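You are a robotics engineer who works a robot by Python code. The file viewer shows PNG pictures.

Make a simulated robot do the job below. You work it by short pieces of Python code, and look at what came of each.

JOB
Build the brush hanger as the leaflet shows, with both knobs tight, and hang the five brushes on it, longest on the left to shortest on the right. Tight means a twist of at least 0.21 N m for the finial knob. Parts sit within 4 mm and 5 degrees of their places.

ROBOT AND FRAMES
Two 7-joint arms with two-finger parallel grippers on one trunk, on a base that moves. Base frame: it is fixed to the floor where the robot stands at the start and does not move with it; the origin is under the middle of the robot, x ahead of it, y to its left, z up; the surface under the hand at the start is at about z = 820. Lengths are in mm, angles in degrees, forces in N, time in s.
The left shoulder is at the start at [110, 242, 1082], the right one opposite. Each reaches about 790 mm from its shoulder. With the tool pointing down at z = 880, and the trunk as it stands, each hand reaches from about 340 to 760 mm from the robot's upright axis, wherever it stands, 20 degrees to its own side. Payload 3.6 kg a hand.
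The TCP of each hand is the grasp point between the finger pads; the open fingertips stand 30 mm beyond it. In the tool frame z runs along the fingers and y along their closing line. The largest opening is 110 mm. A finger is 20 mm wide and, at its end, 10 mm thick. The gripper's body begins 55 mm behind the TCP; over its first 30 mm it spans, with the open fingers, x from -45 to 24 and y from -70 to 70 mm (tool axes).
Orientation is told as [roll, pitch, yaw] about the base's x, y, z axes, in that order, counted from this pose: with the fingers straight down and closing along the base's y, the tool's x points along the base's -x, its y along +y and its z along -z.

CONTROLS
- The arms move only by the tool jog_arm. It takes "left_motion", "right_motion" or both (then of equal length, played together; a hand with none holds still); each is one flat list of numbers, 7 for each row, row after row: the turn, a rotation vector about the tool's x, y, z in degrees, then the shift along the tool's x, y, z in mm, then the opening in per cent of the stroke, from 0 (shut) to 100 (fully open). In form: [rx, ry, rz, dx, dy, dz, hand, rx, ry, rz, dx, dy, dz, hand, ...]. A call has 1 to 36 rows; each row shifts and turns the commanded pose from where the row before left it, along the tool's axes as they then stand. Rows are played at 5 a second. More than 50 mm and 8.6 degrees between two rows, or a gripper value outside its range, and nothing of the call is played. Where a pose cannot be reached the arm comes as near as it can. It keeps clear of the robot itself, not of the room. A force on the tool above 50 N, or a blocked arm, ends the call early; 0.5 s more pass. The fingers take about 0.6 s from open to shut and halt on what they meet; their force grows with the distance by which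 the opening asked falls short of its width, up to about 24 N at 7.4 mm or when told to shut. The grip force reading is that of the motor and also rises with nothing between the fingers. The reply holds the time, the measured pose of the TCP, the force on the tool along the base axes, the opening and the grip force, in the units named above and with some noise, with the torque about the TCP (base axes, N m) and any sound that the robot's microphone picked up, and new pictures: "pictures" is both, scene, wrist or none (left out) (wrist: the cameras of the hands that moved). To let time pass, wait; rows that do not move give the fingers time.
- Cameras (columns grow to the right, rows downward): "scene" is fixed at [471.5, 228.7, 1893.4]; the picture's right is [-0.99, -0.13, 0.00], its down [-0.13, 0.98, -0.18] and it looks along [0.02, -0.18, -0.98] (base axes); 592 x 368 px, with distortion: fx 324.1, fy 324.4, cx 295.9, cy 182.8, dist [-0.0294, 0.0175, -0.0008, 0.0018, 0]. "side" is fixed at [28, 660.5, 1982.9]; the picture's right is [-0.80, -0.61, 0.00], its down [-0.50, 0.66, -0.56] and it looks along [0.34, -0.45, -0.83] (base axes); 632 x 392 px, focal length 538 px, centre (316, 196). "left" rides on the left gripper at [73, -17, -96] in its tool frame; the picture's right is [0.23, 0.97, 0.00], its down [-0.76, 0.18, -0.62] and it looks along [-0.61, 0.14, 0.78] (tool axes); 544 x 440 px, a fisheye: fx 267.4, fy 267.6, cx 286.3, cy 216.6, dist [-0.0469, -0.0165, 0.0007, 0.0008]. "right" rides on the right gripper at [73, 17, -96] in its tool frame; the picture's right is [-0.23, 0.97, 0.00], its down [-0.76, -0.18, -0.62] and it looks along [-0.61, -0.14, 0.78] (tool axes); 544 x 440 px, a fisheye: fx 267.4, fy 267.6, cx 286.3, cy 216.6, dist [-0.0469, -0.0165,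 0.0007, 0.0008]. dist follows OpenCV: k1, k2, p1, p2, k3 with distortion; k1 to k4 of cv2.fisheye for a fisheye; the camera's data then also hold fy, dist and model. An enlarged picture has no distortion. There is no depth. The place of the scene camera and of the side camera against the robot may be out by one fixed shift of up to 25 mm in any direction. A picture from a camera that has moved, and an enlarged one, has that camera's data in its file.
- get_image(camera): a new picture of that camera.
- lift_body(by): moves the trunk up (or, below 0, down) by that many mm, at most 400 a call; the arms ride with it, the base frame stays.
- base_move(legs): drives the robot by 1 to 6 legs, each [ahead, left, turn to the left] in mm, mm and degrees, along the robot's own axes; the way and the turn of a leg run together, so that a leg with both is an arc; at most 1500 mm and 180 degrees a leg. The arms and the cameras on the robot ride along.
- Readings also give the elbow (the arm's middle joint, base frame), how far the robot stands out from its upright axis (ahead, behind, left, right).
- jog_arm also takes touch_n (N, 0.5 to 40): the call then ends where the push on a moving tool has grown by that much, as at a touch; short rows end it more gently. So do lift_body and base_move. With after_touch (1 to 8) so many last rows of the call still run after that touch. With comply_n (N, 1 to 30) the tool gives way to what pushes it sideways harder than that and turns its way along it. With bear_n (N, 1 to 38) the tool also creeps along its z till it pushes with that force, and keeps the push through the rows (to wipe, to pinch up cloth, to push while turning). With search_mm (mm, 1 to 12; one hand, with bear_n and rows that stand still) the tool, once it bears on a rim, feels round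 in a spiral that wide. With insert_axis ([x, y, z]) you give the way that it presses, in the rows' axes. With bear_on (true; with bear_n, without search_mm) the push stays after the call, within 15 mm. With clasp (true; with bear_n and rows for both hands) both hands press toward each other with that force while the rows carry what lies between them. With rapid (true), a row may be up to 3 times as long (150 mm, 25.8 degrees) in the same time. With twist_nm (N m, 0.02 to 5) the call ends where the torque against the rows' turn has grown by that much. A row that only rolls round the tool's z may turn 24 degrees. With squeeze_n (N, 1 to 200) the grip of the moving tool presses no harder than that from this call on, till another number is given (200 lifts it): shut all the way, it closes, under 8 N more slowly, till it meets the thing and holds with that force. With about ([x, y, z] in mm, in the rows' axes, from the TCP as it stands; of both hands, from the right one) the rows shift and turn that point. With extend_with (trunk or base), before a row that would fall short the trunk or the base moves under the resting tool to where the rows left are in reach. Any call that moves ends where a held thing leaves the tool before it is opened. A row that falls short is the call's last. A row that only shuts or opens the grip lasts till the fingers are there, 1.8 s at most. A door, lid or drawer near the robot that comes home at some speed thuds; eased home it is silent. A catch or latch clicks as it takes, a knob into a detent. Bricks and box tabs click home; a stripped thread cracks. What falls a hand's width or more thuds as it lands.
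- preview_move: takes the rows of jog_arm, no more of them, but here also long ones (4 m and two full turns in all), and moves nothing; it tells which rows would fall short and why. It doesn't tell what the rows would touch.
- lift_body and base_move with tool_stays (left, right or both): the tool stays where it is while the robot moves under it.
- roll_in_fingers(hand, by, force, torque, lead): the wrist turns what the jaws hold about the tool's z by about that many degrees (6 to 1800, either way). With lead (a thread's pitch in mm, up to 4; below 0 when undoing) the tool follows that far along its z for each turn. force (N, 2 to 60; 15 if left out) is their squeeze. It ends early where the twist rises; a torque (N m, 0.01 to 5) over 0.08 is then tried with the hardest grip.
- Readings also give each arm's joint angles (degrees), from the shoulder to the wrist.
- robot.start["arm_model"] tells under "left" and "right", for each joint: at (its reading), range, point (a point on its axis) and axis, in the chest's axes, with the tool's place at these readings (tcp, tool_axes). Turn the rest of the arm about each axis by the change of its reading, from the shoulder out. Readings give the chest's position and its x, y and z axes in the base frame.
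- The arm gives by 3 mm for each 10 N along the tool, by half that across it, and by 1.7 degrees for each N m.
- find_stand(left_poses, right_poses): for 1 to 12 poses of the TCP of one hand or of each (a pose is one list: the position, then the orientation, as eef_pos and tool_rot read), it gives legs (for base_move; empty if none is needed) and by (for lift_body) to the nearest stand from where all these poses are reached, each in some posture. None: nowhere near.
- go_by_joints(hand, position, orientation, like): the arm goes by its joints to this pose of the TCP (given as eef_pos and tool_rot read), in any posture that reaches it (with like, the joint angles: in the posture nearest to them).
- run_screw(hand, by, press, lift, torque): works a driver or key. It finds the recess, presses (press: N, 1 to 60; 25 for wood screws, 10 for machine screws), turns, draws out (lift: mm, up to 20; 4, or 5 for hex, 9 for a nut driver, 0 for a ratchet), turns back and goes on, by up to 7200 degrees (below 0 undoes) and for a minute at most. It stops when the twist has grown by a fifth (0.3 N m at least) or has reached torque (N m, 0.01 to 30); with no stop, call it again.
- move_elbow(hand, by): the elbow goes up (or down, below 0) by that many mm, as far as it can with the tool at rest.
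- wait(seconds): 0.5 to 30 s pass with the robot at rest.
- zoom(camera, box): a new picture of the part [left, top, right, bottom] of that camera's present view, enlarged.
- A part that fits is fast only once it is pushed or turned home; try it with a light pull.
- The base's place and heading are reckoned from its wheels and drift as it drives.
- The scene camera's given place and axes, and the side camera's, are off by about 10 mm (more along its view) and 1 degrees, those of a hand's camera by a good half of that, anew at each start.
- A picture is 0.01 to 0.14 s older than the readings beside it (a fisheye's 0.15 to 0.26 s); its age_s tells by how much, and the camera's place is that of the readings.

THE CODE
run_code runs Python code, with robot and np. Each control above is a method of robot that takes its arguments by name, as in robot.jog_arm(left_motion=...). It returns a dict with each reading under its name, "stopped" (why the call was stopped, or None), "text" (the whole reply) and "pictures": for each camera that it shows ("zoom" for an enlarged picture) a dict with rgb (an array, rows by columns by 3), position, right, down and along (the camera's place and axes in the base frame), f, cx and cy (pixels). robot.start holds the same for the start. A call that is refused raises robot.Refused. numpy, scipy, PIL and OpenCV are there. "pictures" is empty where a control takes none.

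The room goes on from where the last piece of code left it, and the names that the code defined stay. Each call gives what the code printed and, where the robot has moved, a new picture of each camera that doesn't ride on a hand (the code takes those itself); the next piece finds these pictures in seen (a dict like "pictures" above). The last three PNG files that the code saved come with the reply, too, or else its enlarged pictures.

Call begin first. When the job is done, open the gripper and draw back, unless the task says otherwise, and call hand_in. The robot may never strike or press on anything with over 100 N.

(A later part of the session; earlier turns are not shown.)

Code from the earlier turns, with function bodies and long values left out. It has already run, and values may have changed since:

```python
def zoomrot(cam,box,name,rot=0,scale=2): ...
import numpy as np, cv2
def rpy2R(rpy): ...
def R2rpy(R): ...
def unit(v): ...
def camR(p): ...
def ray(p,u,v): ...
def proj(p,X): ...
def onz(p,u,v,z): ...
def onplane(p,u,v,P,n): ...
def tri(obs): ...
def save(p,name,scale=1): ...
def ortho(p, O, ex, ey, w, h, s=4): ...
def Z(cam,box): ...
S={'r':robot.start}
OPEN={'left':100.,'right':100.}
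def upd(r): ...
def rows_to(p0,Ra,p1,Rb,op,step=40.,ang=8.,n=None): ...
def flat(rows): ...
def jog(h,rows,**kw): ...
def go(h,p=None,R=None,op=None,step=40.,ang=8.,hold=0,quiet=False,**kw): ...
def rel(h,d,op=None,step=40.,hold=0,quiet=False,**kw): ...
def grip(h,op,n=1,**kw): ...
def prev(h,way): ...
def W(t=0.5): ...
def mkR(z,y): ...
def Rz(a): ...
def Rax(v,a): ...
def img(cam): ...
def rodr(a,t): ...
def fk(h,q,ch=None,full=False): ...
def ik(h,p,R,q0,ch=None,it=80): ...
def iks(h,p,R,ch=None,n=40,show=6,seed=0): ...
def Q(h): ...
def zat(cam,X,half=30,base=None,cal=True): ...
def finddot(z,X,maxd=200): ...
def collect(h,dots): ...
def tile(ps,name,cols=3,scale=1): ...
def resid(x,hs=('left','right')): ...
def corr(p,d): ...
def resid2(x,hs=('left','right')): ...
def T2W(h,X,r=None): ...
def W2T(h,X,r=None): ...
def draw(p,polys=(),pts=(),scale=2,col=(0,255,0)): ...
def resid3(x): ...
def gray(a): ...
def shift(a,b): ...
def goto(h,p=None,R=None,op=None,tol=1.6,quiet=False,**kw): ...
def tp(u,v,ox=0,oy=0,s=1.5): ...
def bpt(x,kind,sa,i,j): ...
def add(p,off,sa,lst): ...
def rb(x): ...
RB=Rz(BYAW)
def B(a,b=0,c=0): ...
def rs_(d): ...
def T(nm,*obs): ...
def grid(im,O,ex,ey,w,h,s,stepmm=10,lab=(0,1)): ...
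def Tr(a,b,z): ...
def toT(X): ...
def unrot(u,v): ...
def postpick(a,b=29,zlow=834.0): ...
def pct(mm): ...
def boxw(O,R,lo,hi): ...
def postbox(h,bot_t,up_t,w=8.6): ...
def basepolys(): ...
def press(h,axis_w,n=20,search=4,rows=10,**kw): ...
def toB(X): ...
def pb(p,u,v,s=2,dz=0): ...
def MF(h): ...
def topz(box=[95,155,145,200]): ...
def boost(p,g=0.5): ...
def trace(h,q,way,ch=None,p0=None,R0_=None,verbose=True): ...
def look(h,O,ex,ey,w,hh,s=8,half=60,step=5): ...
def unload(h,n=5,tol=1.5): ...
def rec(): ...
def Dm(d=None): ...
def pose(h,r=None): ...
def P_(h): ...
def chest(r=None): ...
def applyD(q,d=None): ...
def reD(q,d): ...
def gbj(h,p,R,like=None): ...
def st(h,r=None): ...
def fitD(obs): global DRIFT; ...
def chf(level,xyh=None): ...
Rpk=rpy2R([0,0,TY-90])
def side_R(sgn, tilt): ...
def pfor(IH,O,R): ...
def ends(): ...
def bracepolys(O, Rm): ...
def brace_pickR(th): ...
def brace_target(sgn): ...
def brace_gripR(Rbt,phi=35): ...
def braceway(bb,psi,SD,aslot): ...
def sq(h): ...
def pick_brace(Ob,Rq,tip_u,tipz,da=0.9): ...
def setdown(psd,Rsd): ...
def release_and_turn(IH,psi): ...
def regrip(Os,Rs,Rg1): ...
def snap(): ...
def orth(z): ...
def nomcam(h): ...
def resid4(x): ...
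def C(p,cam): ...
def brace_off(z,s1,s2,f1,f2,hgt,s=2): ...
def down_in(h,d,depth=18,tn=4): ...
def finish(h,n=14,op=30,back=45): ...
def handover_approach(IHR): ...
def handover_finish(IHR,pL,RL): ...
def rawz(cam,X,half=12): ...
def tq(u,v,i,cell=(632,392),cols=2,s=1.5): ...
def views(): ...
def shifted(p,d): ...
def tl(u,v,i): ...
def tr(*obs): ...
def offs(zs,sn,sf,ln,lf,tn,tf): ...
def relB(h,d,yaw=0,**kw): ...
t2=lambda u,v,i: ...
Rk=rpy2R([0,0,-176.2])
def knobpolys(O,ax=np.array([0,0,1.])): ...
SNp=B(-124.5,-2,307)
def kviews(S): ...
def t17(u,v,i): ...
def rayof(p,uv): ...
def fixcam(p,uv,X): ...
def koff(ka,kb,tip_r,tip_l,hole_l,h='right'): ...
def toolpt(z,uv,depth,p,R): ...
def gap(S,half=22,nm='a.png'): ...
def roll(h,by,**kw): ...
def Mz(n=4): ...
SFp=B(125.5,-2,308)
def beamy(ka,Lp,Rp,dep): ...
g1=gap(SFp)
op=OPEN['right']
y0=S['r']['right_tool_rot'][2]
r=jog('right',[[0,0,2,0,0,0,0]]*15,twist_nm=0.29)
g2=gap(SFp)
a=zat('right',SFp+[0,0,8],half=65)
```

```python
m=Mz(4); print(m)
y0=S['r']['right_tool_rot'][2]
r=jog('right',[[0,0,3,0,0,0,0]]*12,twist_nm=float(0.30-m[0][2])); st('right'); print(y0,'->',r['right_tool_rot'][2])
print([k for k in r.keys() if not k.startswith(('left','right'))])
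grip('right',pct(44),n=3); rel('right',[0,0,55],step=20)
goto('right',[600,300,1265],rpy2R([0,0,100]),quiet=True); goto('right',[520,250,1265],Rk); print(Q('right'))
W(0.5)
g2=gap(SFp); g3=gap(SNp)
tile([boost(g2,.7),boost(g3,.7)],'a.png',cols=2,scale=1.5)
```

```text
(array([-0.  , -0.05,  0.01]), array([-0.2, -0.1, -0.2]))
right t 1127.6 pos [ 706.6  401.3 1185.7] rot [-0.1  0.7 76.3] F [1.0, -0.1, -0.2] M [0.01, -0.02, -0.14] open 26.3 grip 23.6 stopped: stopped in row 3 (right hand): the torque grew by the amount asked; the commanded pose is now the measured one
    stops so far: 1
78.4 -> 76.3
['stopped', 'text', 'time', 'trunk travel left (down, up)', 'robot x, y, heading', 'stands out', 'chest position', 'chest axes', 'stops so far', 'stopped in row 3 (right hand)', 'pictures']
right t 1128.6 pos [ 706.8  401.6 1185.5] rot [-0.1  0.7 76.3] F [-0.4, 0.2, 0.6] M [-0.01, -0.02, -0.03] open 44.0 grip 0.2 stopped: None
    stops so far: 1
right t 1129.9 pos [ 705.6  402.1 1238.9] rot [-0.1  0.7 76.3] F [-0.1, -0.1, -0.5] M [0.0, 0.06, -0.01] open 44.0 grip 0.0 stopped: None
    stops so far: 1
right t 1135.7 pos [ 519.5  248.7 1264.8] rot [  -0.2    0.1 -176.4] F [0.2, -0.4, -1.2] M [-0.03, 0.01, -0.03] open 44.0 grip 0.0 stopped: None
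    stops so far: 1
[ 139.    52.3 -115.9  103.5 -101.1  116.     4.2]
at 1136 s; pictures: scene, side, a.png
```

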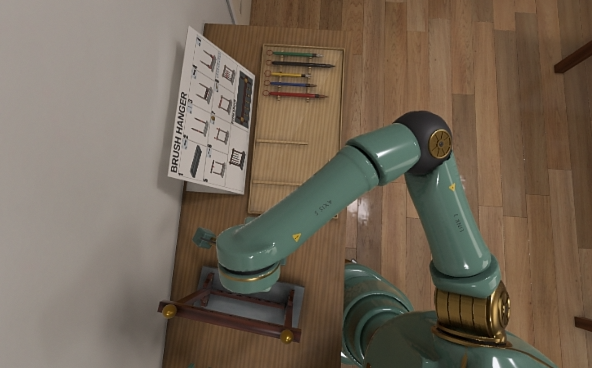

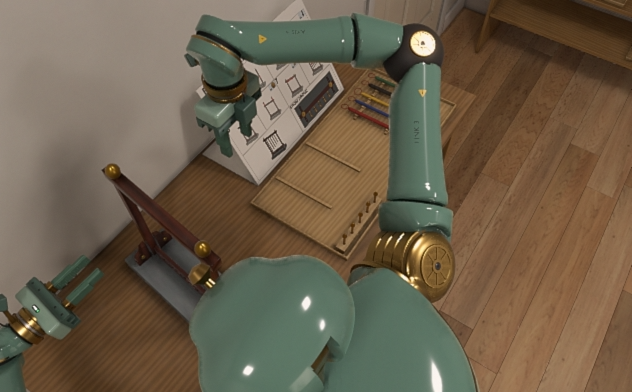

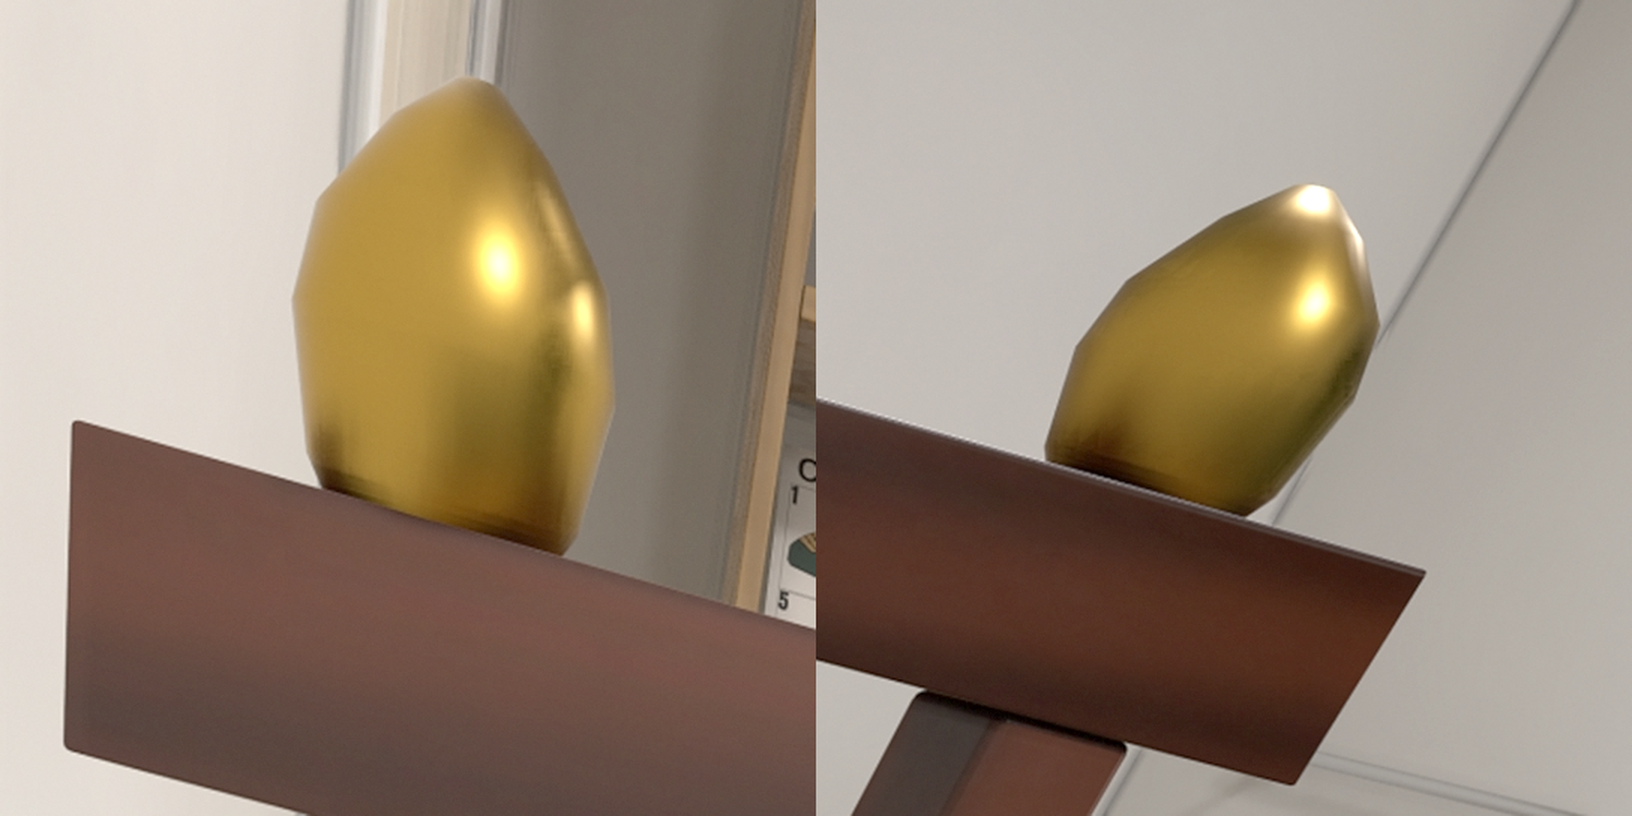

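```python
goto('left',B(-20,330,250),side_R(-1,10),quiet=True)
r=upd(robot.base_move(legs=[[-18,-115,0]])); print(r['stopped'], r['robot x, y, heading'])
upd(robot.lift_body(by=-70)); st('right'); st('left'); print(chest()[0],Q('right'),Q('left'))
Rin=side_R(1,10); print(R2rpy(Rin))
for a in (-84,0,84):
    print(a); iks('right',B(a,-85,300),Rin,n=20,show=3)
q=trace('right',Q('right'),[(np.array([520,120,1150]),rpy2R([0,0,-94])),(B(0,-200,300),side_R(1,50)),(B(0,-120,300),Rin),(B(84,-80,300),Rin),(B(-84,-80,300),Rin)])
```

```text
None [71.7, 407.7, 0.4]
right t 1142.1 pos [ 502.2  133.8 1195.7] rot [  -0.2    0.2 -175.9] F [0.0, 1.1, 0.3] M [-0.05, -0.03, 0.03] open 44.0 grip 0.0 stopped: None
    stops so far: 1
left t 1142.1 pos [ 566.   624.6 1034.9] rot [-1. 80. 85.] F [-0.6, 0.3, -0.1] M [0.01, 0.03, 0.06] open 32.3 grip 0.0 stopped: None
    stops so far: 1
[ 121.9  413.2 1209.8] [ 131.5   56.6  -99.9  107.6 -111.8  127.5    2.7] [  48.2   49.9  -39.9   84.4  -68.2   90.1 -109.2]
[  0.    80.   -93.68]
-84
  margin 21 [ 113.   61. -113.  123.   -5.   29. -104.] elbow [ 315.  -87. 1244.]
  margin 21 [ 54.  53. -41. 123. -74.  51. -55.] elbow [ 307.  -65. 1083.]
  margin 21 [  36.    1.    5.  123. -138.  125.  -73.] elbow [317. 163. 947.]
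0
  margin 42 [ 62.  44. -44. 102. -72.  62. -68.] elbow [ 350.  -30. 1086.]
  margin 42 [ 49.  28. -20. 102. -99.  84. -66.] elbow [ 351.   34. 1019.]
  margin 38 [ 108.   52. -109.  102.   -8.   43. -106.] elbow [ 356.  -56. 1239.]
84
  margin 57 [ 71.  34. -48.  77. -72.  74. -83.] elbow [ 395.   16. 1105.]
  margin 48 [ 63.  25. -29.  77. -93.  87. -81.] elbow [ 396.   53. 1066.]
  margin 40 [ 105.   40. -107.   77.  -12.   59. -111.] elbow [ 398.   -8. 1232.]
    [ 520  120 1150] [ 131.   57. -108.  107. -109.  116.  -77.] 0.1 elbow [ 309.  -75. 1306.]
    [ 568.  211. 1153.] [109.  58. -89.  99. -78.  85. -72.] 0.0 elbow [ 329.  -77. 1246.]
    [ 573.  291. 1153.] [ 81.  57. -72. 102. -42.  53. -85.] 0.1 elbow [ 333.  -73. 1160.]
    [ 659.  325. 1153.] [ 85.  40. -73.  77. -45.  62. -91.] 0.1 elbow [ 397.   -5. 1161.]
    [ 491.  336. 1153.] [ 81.  61. -75. 123. -45.  34. -70.] 0.0 elbow [ 314.  -87. 1166.]
at 1142 s; pictures: scene, side
```

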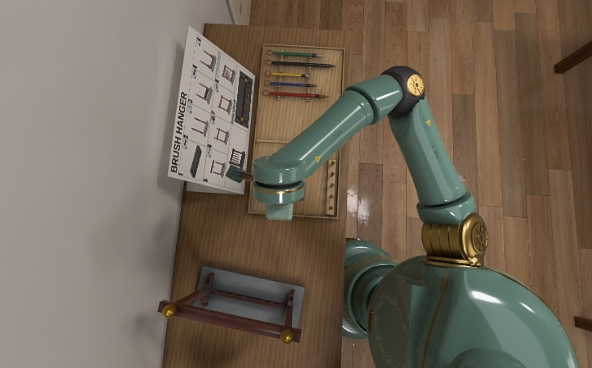

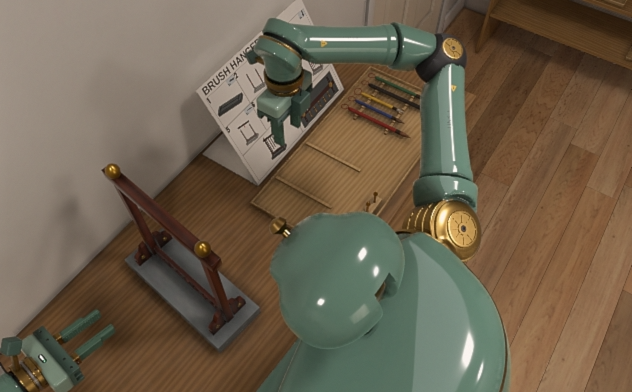

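```python
goto('right',[520,120,1150],rpy2R([0,0,-94]),op=pct(40),quiet=True)
goto('right',B(0,-200,290),side_R(1,50),quiet=True)
R0=side_R(1,2)
HM=B(0,-13,287.5)
hz=[]
for el in (2,10,18):
    cam=HM+RB@np.array([0,-150,150*np.tan(np.radians(el))])
    goto('right',cam-R0@np.array([61,11,-85]),R0,quiet=True); W(0.5)
    z=zat('right',HM,half=22); hz.append(z); print(el,toB(z['position']).round(1))
st('right')
def gam(z,g=0.4,k=1.0):
    return (255*np.clip(k*z['rgb']/255.,0,1)**g).astype(np.uint8)
tile([gam(z) for z in hz],'a.png',cols=3,scale=1.2)
save(img('right'),'b.png',1.5)
```

```text
2 [ -17.3 -329.4  322. ]
10 [ -21.1 -329.4  320.3]
18 [ -21.7 -332.4  320.7]
right t 1152.9 pos [ 515.3  139.2 1089.6] rot [-44.8  30.5 -55.6] F [-0.6, -0.1, 0.2] M [0.02, -0.02, 0.02] open 40.4 grip 0.0 stopped: None
    stops so far: 1
at 1153 s; pictures: scene, side, a.png, b.png
```

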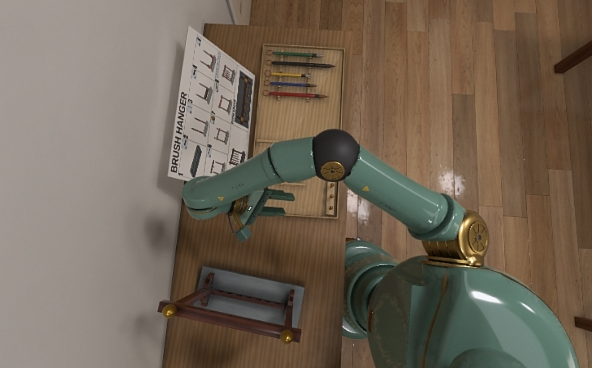

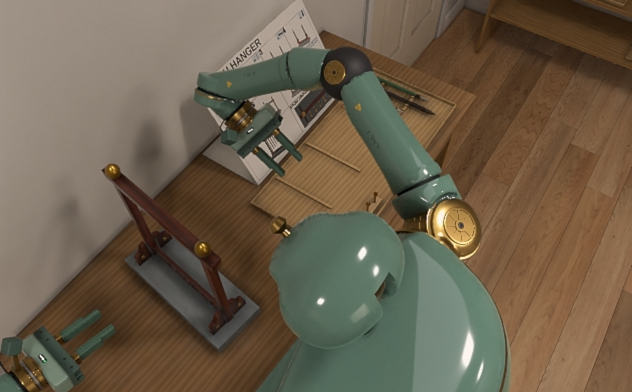

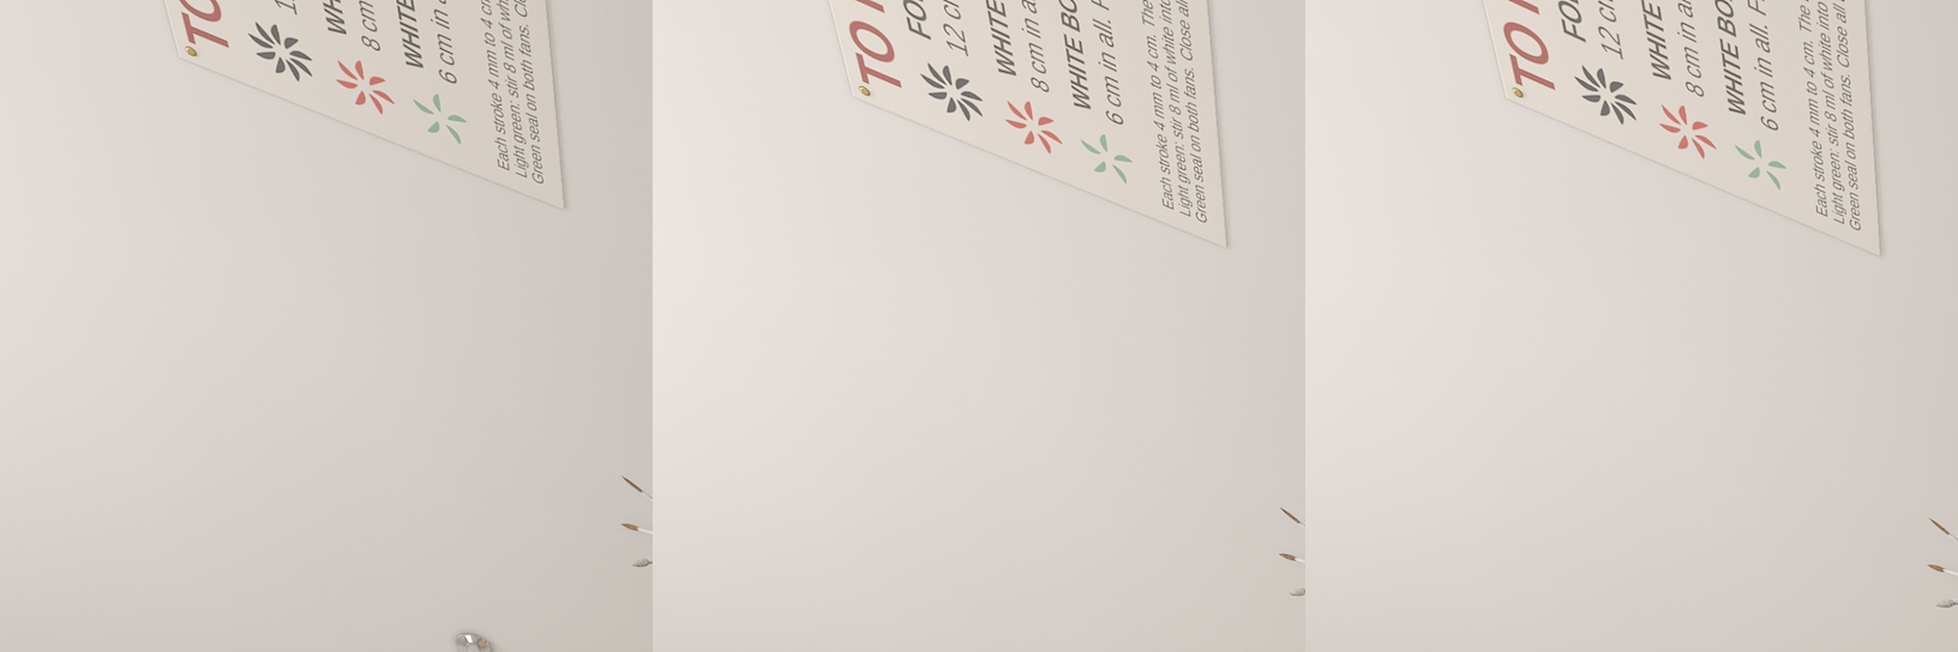

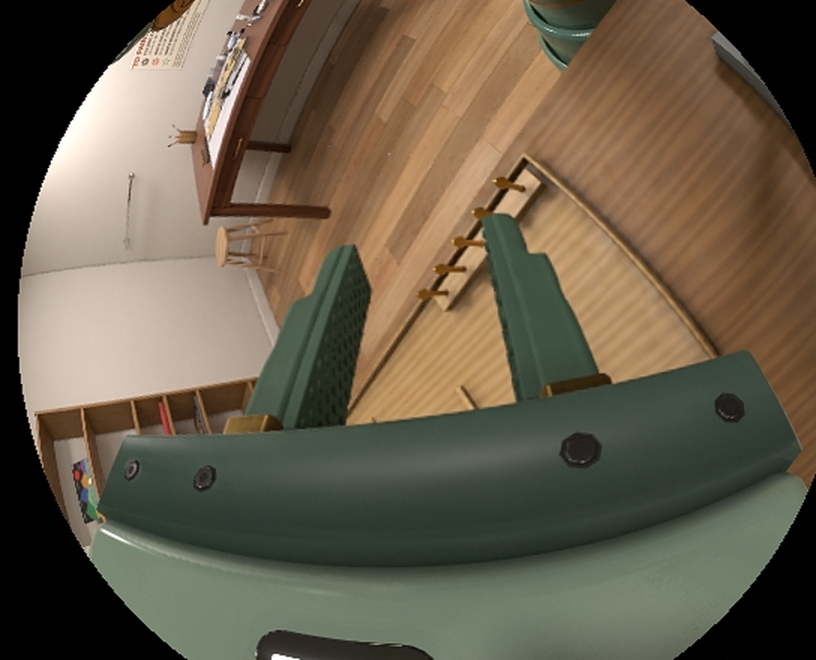

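```python
print(Q('right'), S['r']['right_elbow'])
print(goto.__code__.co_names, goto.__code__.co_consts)
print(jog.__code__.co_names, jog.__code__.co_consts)
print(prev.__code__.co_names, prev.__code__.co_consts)
iks('right',[540,150,1130],side_R(1,60),n=30,show=6)
```

```text
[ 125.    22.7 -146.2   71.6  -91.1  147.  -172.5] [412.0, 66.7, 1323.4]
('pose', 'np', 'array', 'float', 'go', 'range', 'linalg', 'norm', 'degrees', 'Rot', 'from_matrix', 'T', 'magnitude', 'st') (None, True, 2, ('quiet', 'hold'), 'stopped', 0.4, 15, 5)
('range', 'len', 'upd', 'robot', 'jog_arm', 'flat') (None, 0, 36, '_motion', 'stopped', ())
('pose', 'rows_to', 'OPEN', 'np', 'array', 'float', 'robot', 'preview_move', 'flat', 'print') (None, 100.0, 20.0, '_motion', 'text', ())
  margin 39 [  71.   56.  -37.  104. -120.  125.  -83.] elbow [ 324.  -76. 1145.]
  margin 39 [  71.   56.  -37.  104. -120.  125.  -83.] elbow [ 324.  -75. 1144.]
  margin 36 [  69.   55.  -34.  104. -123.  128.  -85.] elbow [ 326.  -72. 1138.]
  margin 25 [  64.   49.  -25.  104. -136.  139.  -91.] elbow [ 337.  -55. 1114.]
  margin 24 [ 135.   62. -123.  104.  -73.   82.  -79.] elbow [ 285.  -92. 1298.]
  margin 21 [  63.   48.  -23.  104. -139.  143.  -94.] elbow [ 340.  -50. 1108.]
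at 1153 s; pictures: none, as the robot has not moved
```

```python
def jpath(h,q0,q1,n=8):
    for t in np.linspace(0,1,n):
        q=np.array(q0)*(1-t)+np.array(q1)*t
        o=fk(h,q,full=True)
        p,R=o[0],o[1]
        print(round(t,2),'tcp',p.round(0),'wrist',(p-R[:,2]*190).round(0),'cam',(p+R@np.array([73,17,-96])).round(0))
q1=np.array([100,60,-80,104,-90,100,-75.])
q1=ik('right',np.array([540,150,1130.]),side_R(1,60),q1); print(q1)
q1=q1[0] if isinstance(q1,tuple) else q1
jpath('right',Q('right'),q1)
```

```text
(array([101.76,  65.51, -79.79, 103.61, -93.49,  99.2 , -76.4 ]), np.float64(0.013480424509616252))
0.0 tcp [ 515.  140. 1090.] wrist [ 663.  159. 1206.] cam [ 561.  214. 1175.]
0.14 tcp [ 509.  147. 1071.] wrist [ 651.  159. 1197.] cam [ 553.  218. 1160.]
0.29 tcp [ 507.  155. 1060.] wrist [ 637.  155. 1198.] cam [ 547.  221. 1154.]
0.43 tcp [ 509.  163. 1057.] wrist [ 623.  145. 1208.] cam [ 546.  222. 1157.]
0.57 tcp [ 514.  168. 1063.] wrist [ 607.  129. 1225.] cam [ 549.  218. 1169.]
0.71 tcp [ 523.  168. 1077.] wrist [ 587.  107. 1246.] cam [ 553.  208. 1188.]
0.86 tcp [ 532.  162. 1100.] wrist [ 563.   82. 1269.] cam [ 557.  190. 1216.]
1.0 tcp [ 540.  150. 1130.] wrist [ 534.   55. 1295.] cam [ 558.  164. 1250.]
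at 1153 s; pictures: none, as the robot has not moved
```

```python
gbj('right',np.array([540,150,1130.]),side_R(1,60),like=list(q1)); st('right'); print(Q('right'))
prev('right',[(B(0,-200,270),side_R(1,30)),(B(-11,-90,235),R0)])
```

```text
right t 1154.3 pos [ 539.2  149.1 1130. ] rot [-57.6   3.   -1.6] F [0.0, 0.1, 0.1] M [-0.06, 0.0, 0.01] open 40.4 grip 0.2 stopped: None
    stops so far: 1
[ 141.     8.  -145.8  100.2 -113.8  123.2 -163.5]
right t 1154.3 pos [ 539.2  149.1 1130. ] rot [-57.6   3.   -1.6] F [0.0, 0.1, 0.1] M [-0.06, 0.0, 0.01] open 40.4 grip 0.2 stopped: None
    stops so far: 1
[ 141.     8.  -145.8  100.2 -113.8  123.2 -163.5]
right hand would fall short: row 2, 3, 4 (row 2: joint 3, 7 at its end (1 is at the shoulder); short by 7.0 mm and 4.0 degrees; the last pose is in reach with the trunk moved by -50.0 mm; with extend_with the robot looks for a place from which the rows are in reach)
at 1154 s; pictures: scene, side
```

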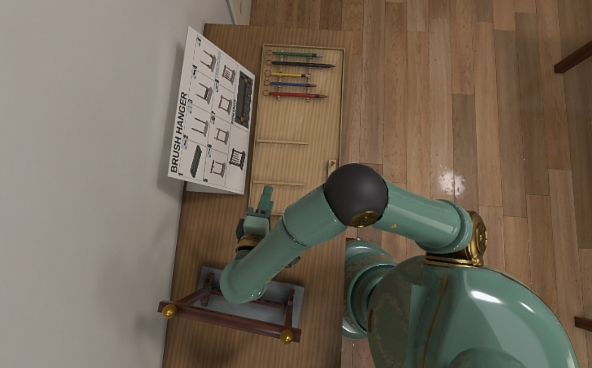

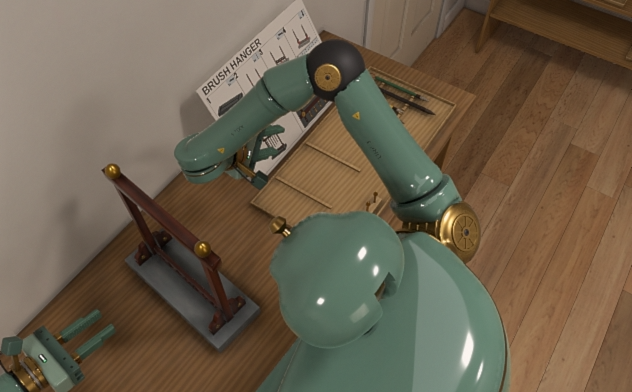

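```python
R0=np.diag([-1.,1,-1])
import types
used=set()
def names(c):
    s=set(c.co_names)
    for k in c.co_consts:
        if isinstance(k,types.CodeType): s|=names(k)
    return s
for n,f in list(globals().items()):
    if isinstance(f,types.FunctionType) and f.__globals__ is globals():
        for m in names(f.__code__):
            if m in globals() and not callable(globals()[m]) and not isinstance(globals()[m],types.ModuleType): used.add(m)
print(sorted(used))
print(R2rpy(side_R(1,10)), R2rpy(Rpk), pose('right')[1].round(2), fk('right',Q('right')))
za=zat('scene',B(-122,4,333),half=25); zb_=zat('scene',B(127,4,333),half=25); zc=zat('side',B(-122,4,333),half=25); zd=zat('side',B(127,4,333),half=25)
tile([za,zb_,zc,zd],'a.png',cols=2,scale=1.2)
```

```text
['BC', 'BRO', 'BX', 'BYAW', 'CAL', 'CH', 'DC', 'DRIFT', 'FO', 'FO2', 'FULL', 'IH2', 'IHL', 'KH', 'KP', 'MOUNT', 'OBS', 'OPEN', 'Oq', 'R0', 'RB', 'RT', 'Rbp', 'Rbr_tray', 'Rbt', 'RbtL', 'Rg', 'RhR2', 'Rp', 'Rpk', 'S', 'TO', 'UV0', 'ZS0', '_AM', 'c_', 'ob', 'robot', 'sob', 'th', 'x', 'z0']
[  0.    80.   -93.68] [  0.    0.  -86.2] [[-1.   -0.03 -0.05]
 [ 0.03  0.54 -0.84]
 [ 0.05 -0.84 -0.54]] (array([ 539.05,  150.65, 1130.4 ]), array([[-1.  , -0.03, -0.05],
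       [ 0.03,  0.54, -0.84],
       [ 0.05, -0.84, -0.53]]))
at 1154 s; pictures: a.png
```

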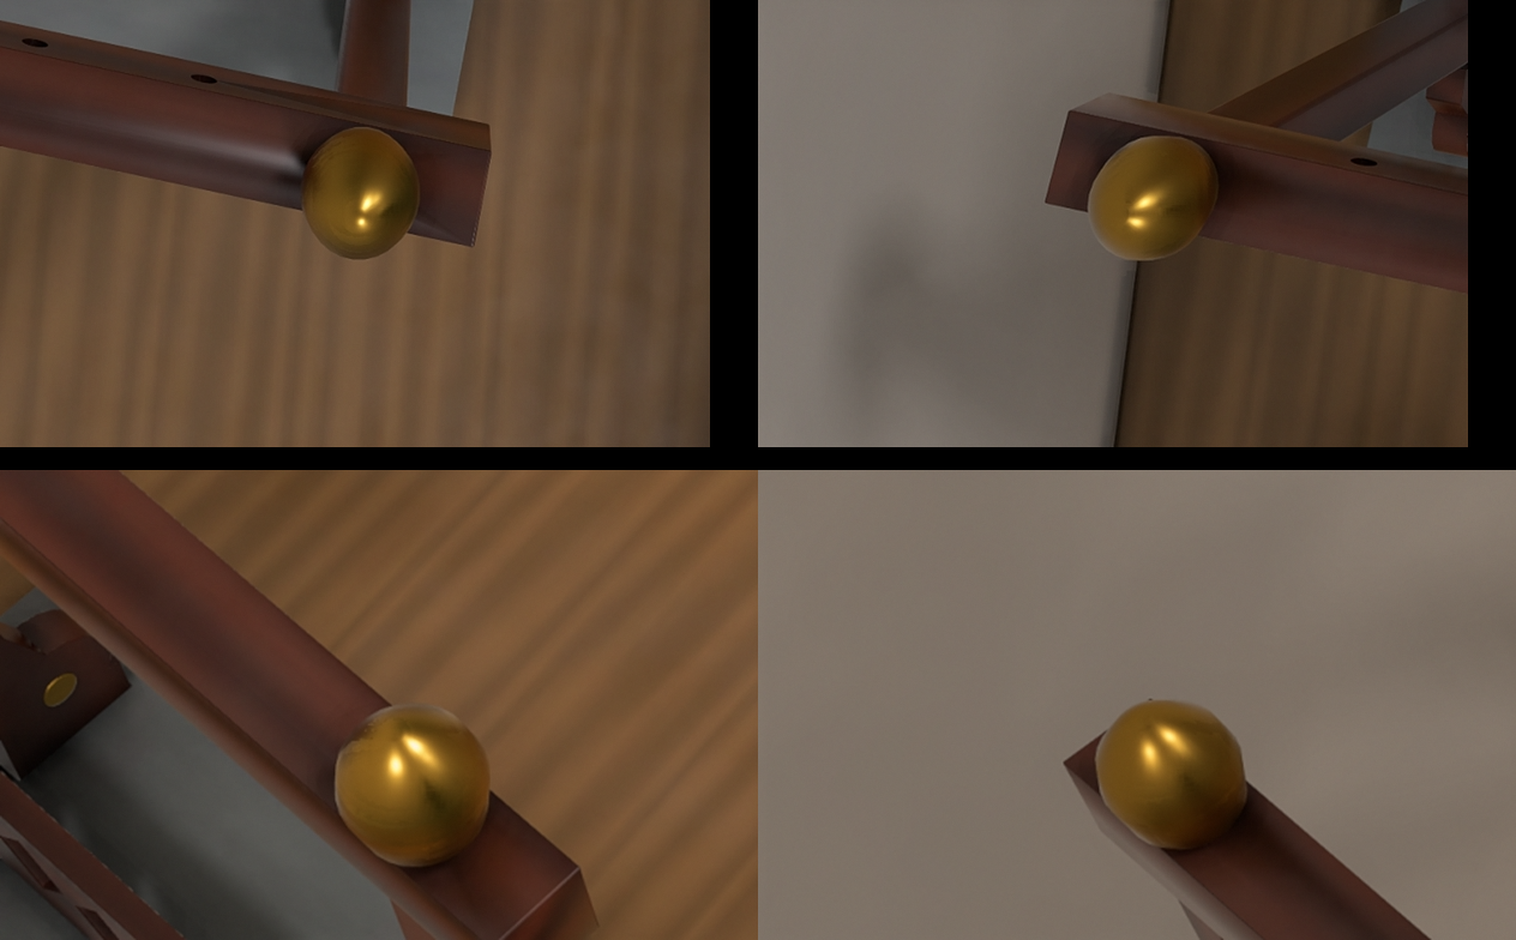

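```python
jpath('right',Q('right'),q1)
```

```text
0.0 tcp [ 539.  151. 1130.] wrist [ 549.  311. 1232.] cam [ 471.  243. 1171.]
0.14 tcp [ 532.  175. 1096.] wrist [ 549.  305. 1233.] cam [ 470.  262. 1153.]
0.29 tcp [ 525.  196. 1077.] wrist [ 552.  288. 1241.] cam [ 474.  278. 1150.]
0.43 tcp [ 522.  211. 1071.] wrist [ 556.  259. 1252.] cam [ 484.  286. 1159.]
0.57 tcp [ 524.  214. 1076.] wrist [ 559.  219. 1263.] cam [ 501.  280. 1177.]
0.71 tcp [ 529.  206. 1089.] wrist [ 558.  170. 1273.] cam [ 522.  258. 1199.]
0.86 tcp [ 535.  184. 1107.] wrist [ 551.  114. 1283.] cam [ 543.  218. 1224.]
1.0 tcp [ 540.  150. 1128.] wrist [ 534.   55. 1293.] cam [ 558.  164. 1248.]
at 1154 s; pictures: none, as the robot has not moved
```

```python
gbj('right',np.array([540,150,1130.]),side_R(1,60),like=list(q1)); print(Q('right'))
Rv=side_R(1,2)
prev('right',[(B(0,-200,270),side_R(1,30)),(B(-11,-90,235),Rv)])
```

```text
right t 1156.6 pos [ 538.8  149.3 1130.3] rot [  0.1  30.2 -93.7] F [-0.4, 0.2, -0.2] M [0.02, 0.0, 0.01] open 40.4 grip 0.0 stopped: None
    stops so far: 1
[101.7  65.7 -79.2 103.9 -93.5  99.4 -76.1]
[101.7  65.7 -79.2 103.9 -93.5  99.4 -76.1]
every row is in reach
at 1157 s; pictures: scene, side
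```

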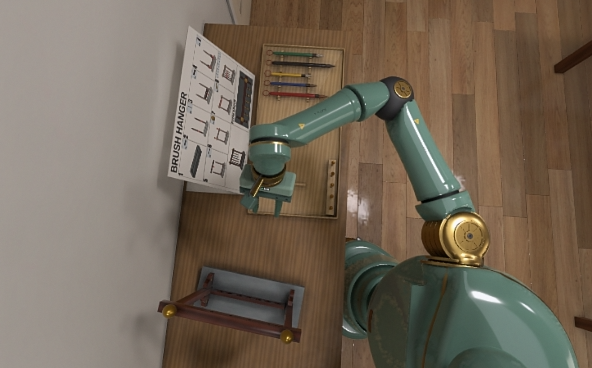

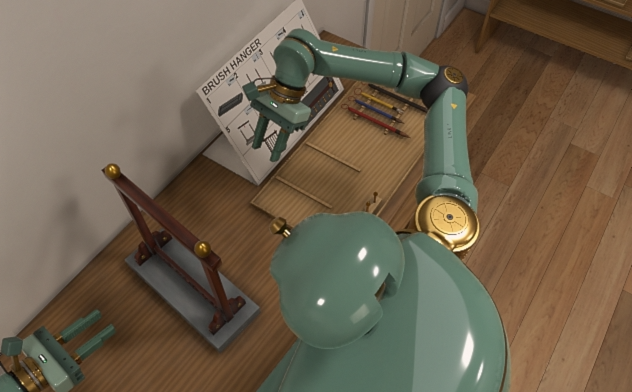

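```python
goto('right',B(0,-200,270),side_R(1,30))
hz=[]
for el in (2,10,18):
    camp=HM+RB@np.array([0,-150,150*np.tan(np.radians(el))])
    goto('right',camp-Rv@np.array([61,11,-85]),Rv); W(0.5)
    z=zat('right',HM,half=22); hz.append(z); print(el,toB(z['position']).round(1))
tile([gam(z) for z in hz],'a.png',cols=3,scale=1.2)
save(img('right'),'b.png',1.5)
```

```text
right t 1159.2 pos [ 567.7  210.  1123.4] rot [ -0.6  59.8 -93.9] F [0.3, 1.2, -0.1] M [-0.02, -0.02, 0.01] open 40.4 grip 0.0 stopped: None
    stops so far: 1
right t 1162.0 pos [ 563.8  331.3 1081.6] rot [  2.   88.3 -91.8] F [0.2, 0.0, 0.8] M [-0.01, -0.03, 0.01] open 40.4 grip 0.1 stopped: None
    stops so far: 1
2 [   3.7 -163.3  291. ]
right t 1163.8 pos [ 564.5  330.6 1103. ] rot [ -0.5  88.3 -94. ] F [0.8, 0.2, -0.8] M [0.01, 0.0, -0.02] open 40.4 grip 0.0 stopped: None
    stops so far: 1
10 [   5.1 -163.8  312.3]
right t 1166.7 pos [ 563.   330.1 1124.7] rot [ 12.1  88.5 -81.8] F [-0.1, -0.1, 0.1] M [0.02, 0.01, -0.01] open 40.4 grip 0.0 stopped: None
    stops so far: 1
18 [   2.5 -164.8  333.9]
at 1167 s; pictures: scene, side, a.png, b.png
```

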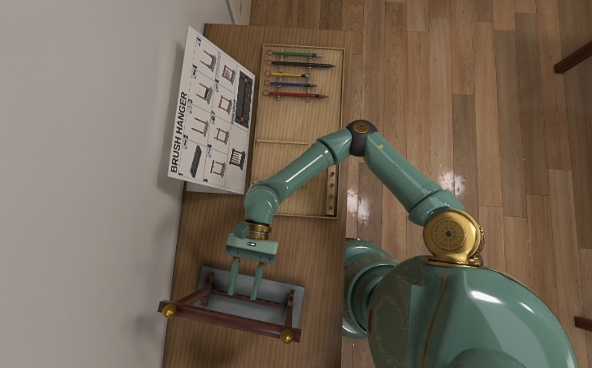

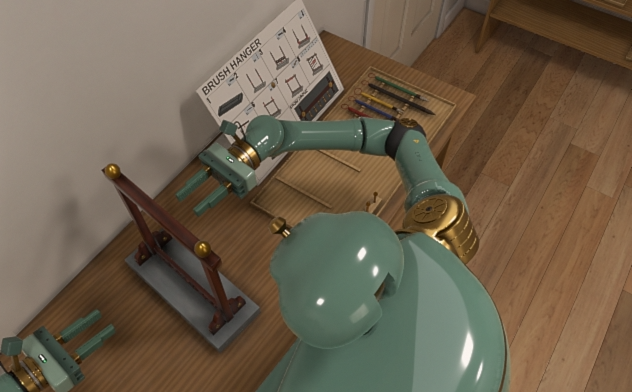

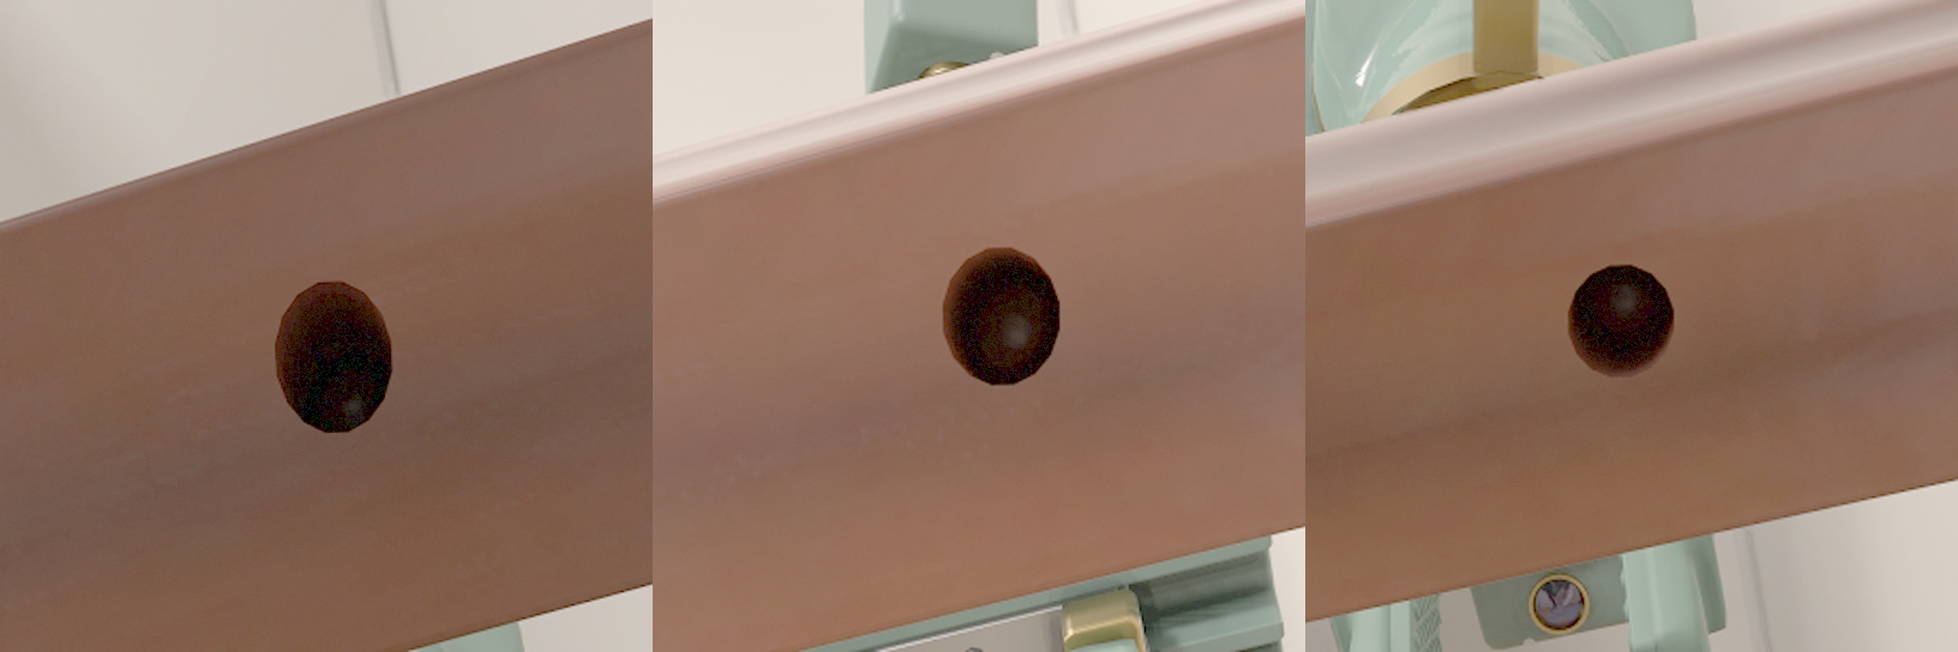

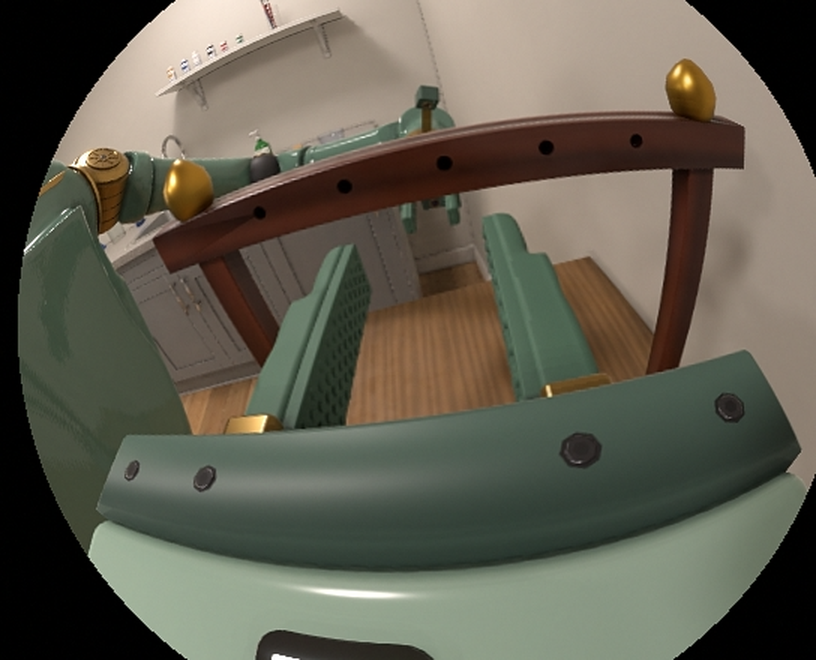

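```python
t12=lambda u,v,i: tq(u,v,i,cell=(544,544),cols=3,s=1.2)
mo=[(334,357),(1001.5,316),(1621,321)]; bo=[(352,409),(1016,332),(1626,300)]
Xm,res=tr(*[(hz[i],t12(*mo[i],i)) for i in range(3)]); print(toB(Xm),res)
Xm=onplane(hz[1],*t12(*mo[1],1),B(0,-13,0),RB[:,1]); print(toB(Xm))
cs=[fixcam(hz[i],t12(*mo[i],i),Xm)[0] for i in range(3)]
Xb,res=tr(*[(cs[i],t12(*bo[i],i)) for i in range(3)]); dd=toB(Xb)-toB(Xm); print(dd,res,np.degrees(np.arctan2(-dd[2],dd[1])),np.degrees(np.arctan2(dd[0],dd[1])))
zf=img('right')
for u,v in [(260,213),(345,186.5),(444.5,163),(546,148),(636,141.5)]:
    print(toB(onplane(zf,(u+.5)/1.5-.5,(v+.5)/1.5-.5,B(0,-13,0),RB[:,1])).round(1))
g=grid(ortho(hz[1],Xm,RB[:,0],-RB[:,2],26,30,s=25),Xm,RB[:,0],-RB[:,2],26,30,25,stepmm=2); save((255*(g/255.)**0.5).astype(np.uint8),'a.png')
```

```text
[  0.38  -8.71 287.65] [0.36717740991844755, 1.0417522829712385, 0.677274292082287]
[  1.48 -13.   288.63]
[ 0.26 13.87 -3.  ] [0.14748850604213468, 0.17440644857526558, 0.10431768681069117] 12.215025297912307 1.0635686466463772
[-85.1 -13.  299.6]
[-42.3 -13.  299.5]
[  0.9 -13.  299.4]
[ 44.2 -13.  298.9]
[ 88.1 -13.  298.5]
at 1167 s; pictures: a.png
```

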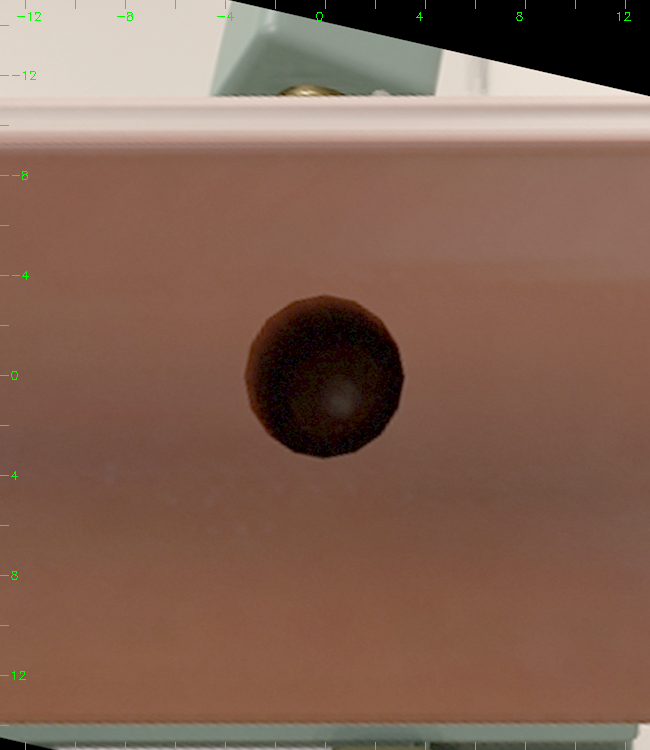

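```python
Rin=side_R(1,12)
RLs=mkR(-RB[:,1],np.array([0,0,-1.])); RLw=mkR(-RB[:,1],np.array([0,0,1.]))
print(RLs.round(2))
for Rx in (RLs,RLw):
    trace('left',Q('left'),[(B(0,150,285),Rx),(B(0,22,285),Rx),(B(87,22,285),Rx),(B(-85,22,285),Rx)])
PEG=[Tr(-126.7,b,876) for b in (117.7,82,46.3,10.6,-25)]
trace('right',Q('right'),[(B(0,-200,280),side_R(1,35)),(np.array([470,130,1080]),Rpk)]+[(PEG[0]+[0,0,100],Rpk),(PEG[0]+[0,0,21],Rpk),(PEG[4]+[0,0,21],Rpk)])
prev('right',[(B(0,-200,280),side_R(1,35)),(np.array([470,130,1080]),Rpk),(PEG[0]+[0,0,100],Rpk),(PEG[0]+[0,0,21],Rpk)])
```

```text
[[-1.    0.   -0.06]
 [ 0.06  0.   -1.  ]
 [ 0.   -1.   -0.  ]]
    [ 590.  560. 1138.] [  45.   31.  -16.   89.  -85.   91. -171.] 29.7 elbow [ 330.  808. 1008.]
    [ 582.  432. 1138.] [  51.   19.  -29.   92.  -89.   77. -167.] 0.0 elbow [ 367.  745. 1008.]
    [ 669.  427. 1138.] [  59.   12.  -26.   69.  -95.   83. -171.] 37.4 elbow [ 398.  710. 1036.]
    [ 497.  438. 1138.] [  38.   19.  -21.  114.  -98.   78. -155.] 0.0 elbow [314. 750. 962.]
    [ 590.  560. 1138.] [ 62.  45. -47.  87. -54.  77.  -7.] 0.0 elbow [ 341.  863. 1085.]
    [ 582.  432. 1138.] [ 64.  33. -53.  92. -58.  58.   6.] 0.0 elbow [ 380.  804. 1070.]
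    [ 669.  427. 1138.] [ 74.  20. -55.  61. -59.  75.  -9.] 0.2 elbow [ 423.  742. 1100.]
    [ 497.  438. 1138.] [ 57.  42. -53. 114. -59.  46.  17.] 0.0 elbow [ 340.  849. 1061.]
    [ 568.  211. 1133.] [ 88.  62. -71. 100. -71.  78. -77.] 0.0 elbow [ 314.  -91. 1187.]
    [ 470  130 1080] [ 111.   66.  -93.  124. -119.  117.  -74.] 0.0 elbow [ 296. -100. 1240.]
    [366. 109. 976.] [ 100.   82. -103.  143. -128.  101.  -63.] 8.9 elbow [ 218. -133. 1202.]
    [366. 109. 897.] [  89.   79. -111.  140. -140.   87.  -53.] 0.0 elbow [ 231. -128. 1183.]
    [375. -33. 897.] [  92.   98. -110.  125. -128.   82.  -87.] 0.0 elbow [ 130. -141. 1197.]
right hand would fall short: row 7 (row 7: joint 4 at its end (1 is at the shoulder); short by 18.0 mm and 0.0 degrees; another posture of the arm reaches the last pose; with extend_with the robot looks for a place from which the rows are in reach)
at 1167 s; pictures: scene, side
```

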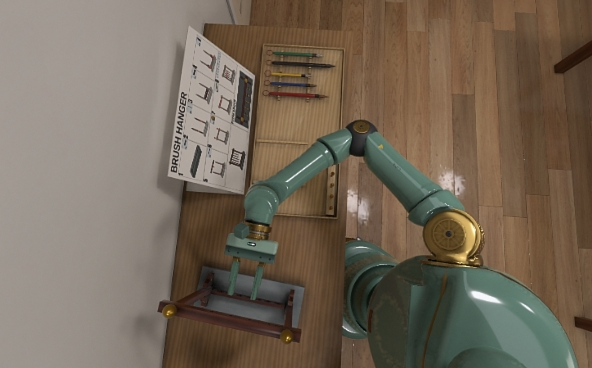

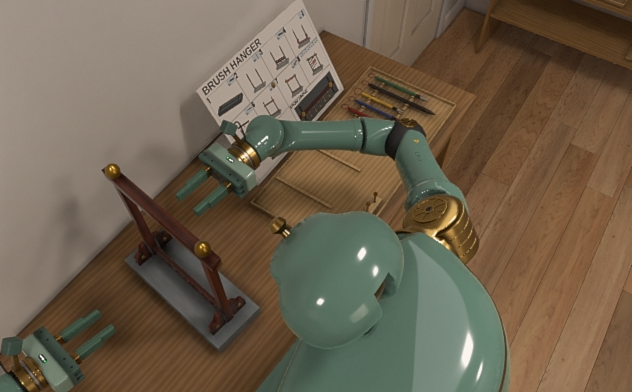

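```python
goto('right',B(0,-200,280),side_R(1,35)); goto('right',[470,130,1050],Rpk,op=pct(26))
upd(robot.lift_body(by=62)); print(chest()[0])
trace('left',Q('left'),[(B(0,150,285),RLw),(B(0,22,285),RLw),(B(87,22,285),RLw),(B(-85,22,285),RLw)])
goto('left',B(0,120,285),RLw,op=pct(45)); print(Q('left'))
prev('right',[(PEG[4]+[0,0,80],Rpk),(PEG[4]+[0,0,21],Rpk),(PEG[0]+[0,0,21],Rpk),(PEG[0]+[0,0,70],Rpk)])
goto('right',PEG[4]+[0,0,65],Rpk); W(0.5); print(Q('right'))
zp=zat('right',PEG[4],half=70); save(zp,'a.png',2)
```

```text
right t 1170.1 pos [ 567.6  210.5 1134.5] rot [ -0.3  55.3 -93.8] F [-0.6, 0.0, -0.3] M [0.02, 0.0, 0.01] open 40.4 grip 0.2 stopped: None
    stops so far: 1
right t 1173.7 pos [ 469.8  130.8 1049.6] rot [ -0.2   0.2 -86.4] F [-0.1, 0.2, -0.2] M [-0.01, 0.01, 0.03] open 26.5 grip 0.1 stopped: None
    stops so far: 1
[ 107.   413.4 1270.5]
    [ 590.  560. 1138.] [ 55.  41. -48.  78. -57.  83. -18.] 0.0 elbow [ 329.  845. 1125.]
    [ 582.  432. 1138.] [ 56.  29. -52.  83. -60.  64.  -5.] 0.0 elbow [ 358.  786. 1105.]
    [ 669.  427. 1138.] [ 69.  15. -55.  48. -61.  82. -22.] 0.0 elbow [ 408.  713. 1148.]
    [ 497.  438. 1138.] [ 47.  39. -52. 106. -60.  51.   5.] 0.0 elbow [ 311.  833. 1091.]
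left t 1177.8 pos [ 587.5  531.1 1138.5] rot [ 90.    0.2 176.4] F [-0.4, -0.5, -0.1] M [0.0, -0.03, -0.01] open 44.6 grip 0.1 stopped: None
    stops so far: 1
[ 55.1  38.5 -48.7  80.1 -57.1  77.7 -14.5]
every row is in reach
right t 1180.4 pos [374.6 -32.8 940.6] rot [  0.1   0.1 -86.3] F [-0.3, 0.4, 0.8] M [0.01, -0.01, 0.01] open 26.5 grip 0.2 stopped: None
    stops so far: 1
[  72.4   92.8  -96.9  120.3 -126.2   75.8  -83.8]
at 1181 s; pictures: scene, side, a.png
```

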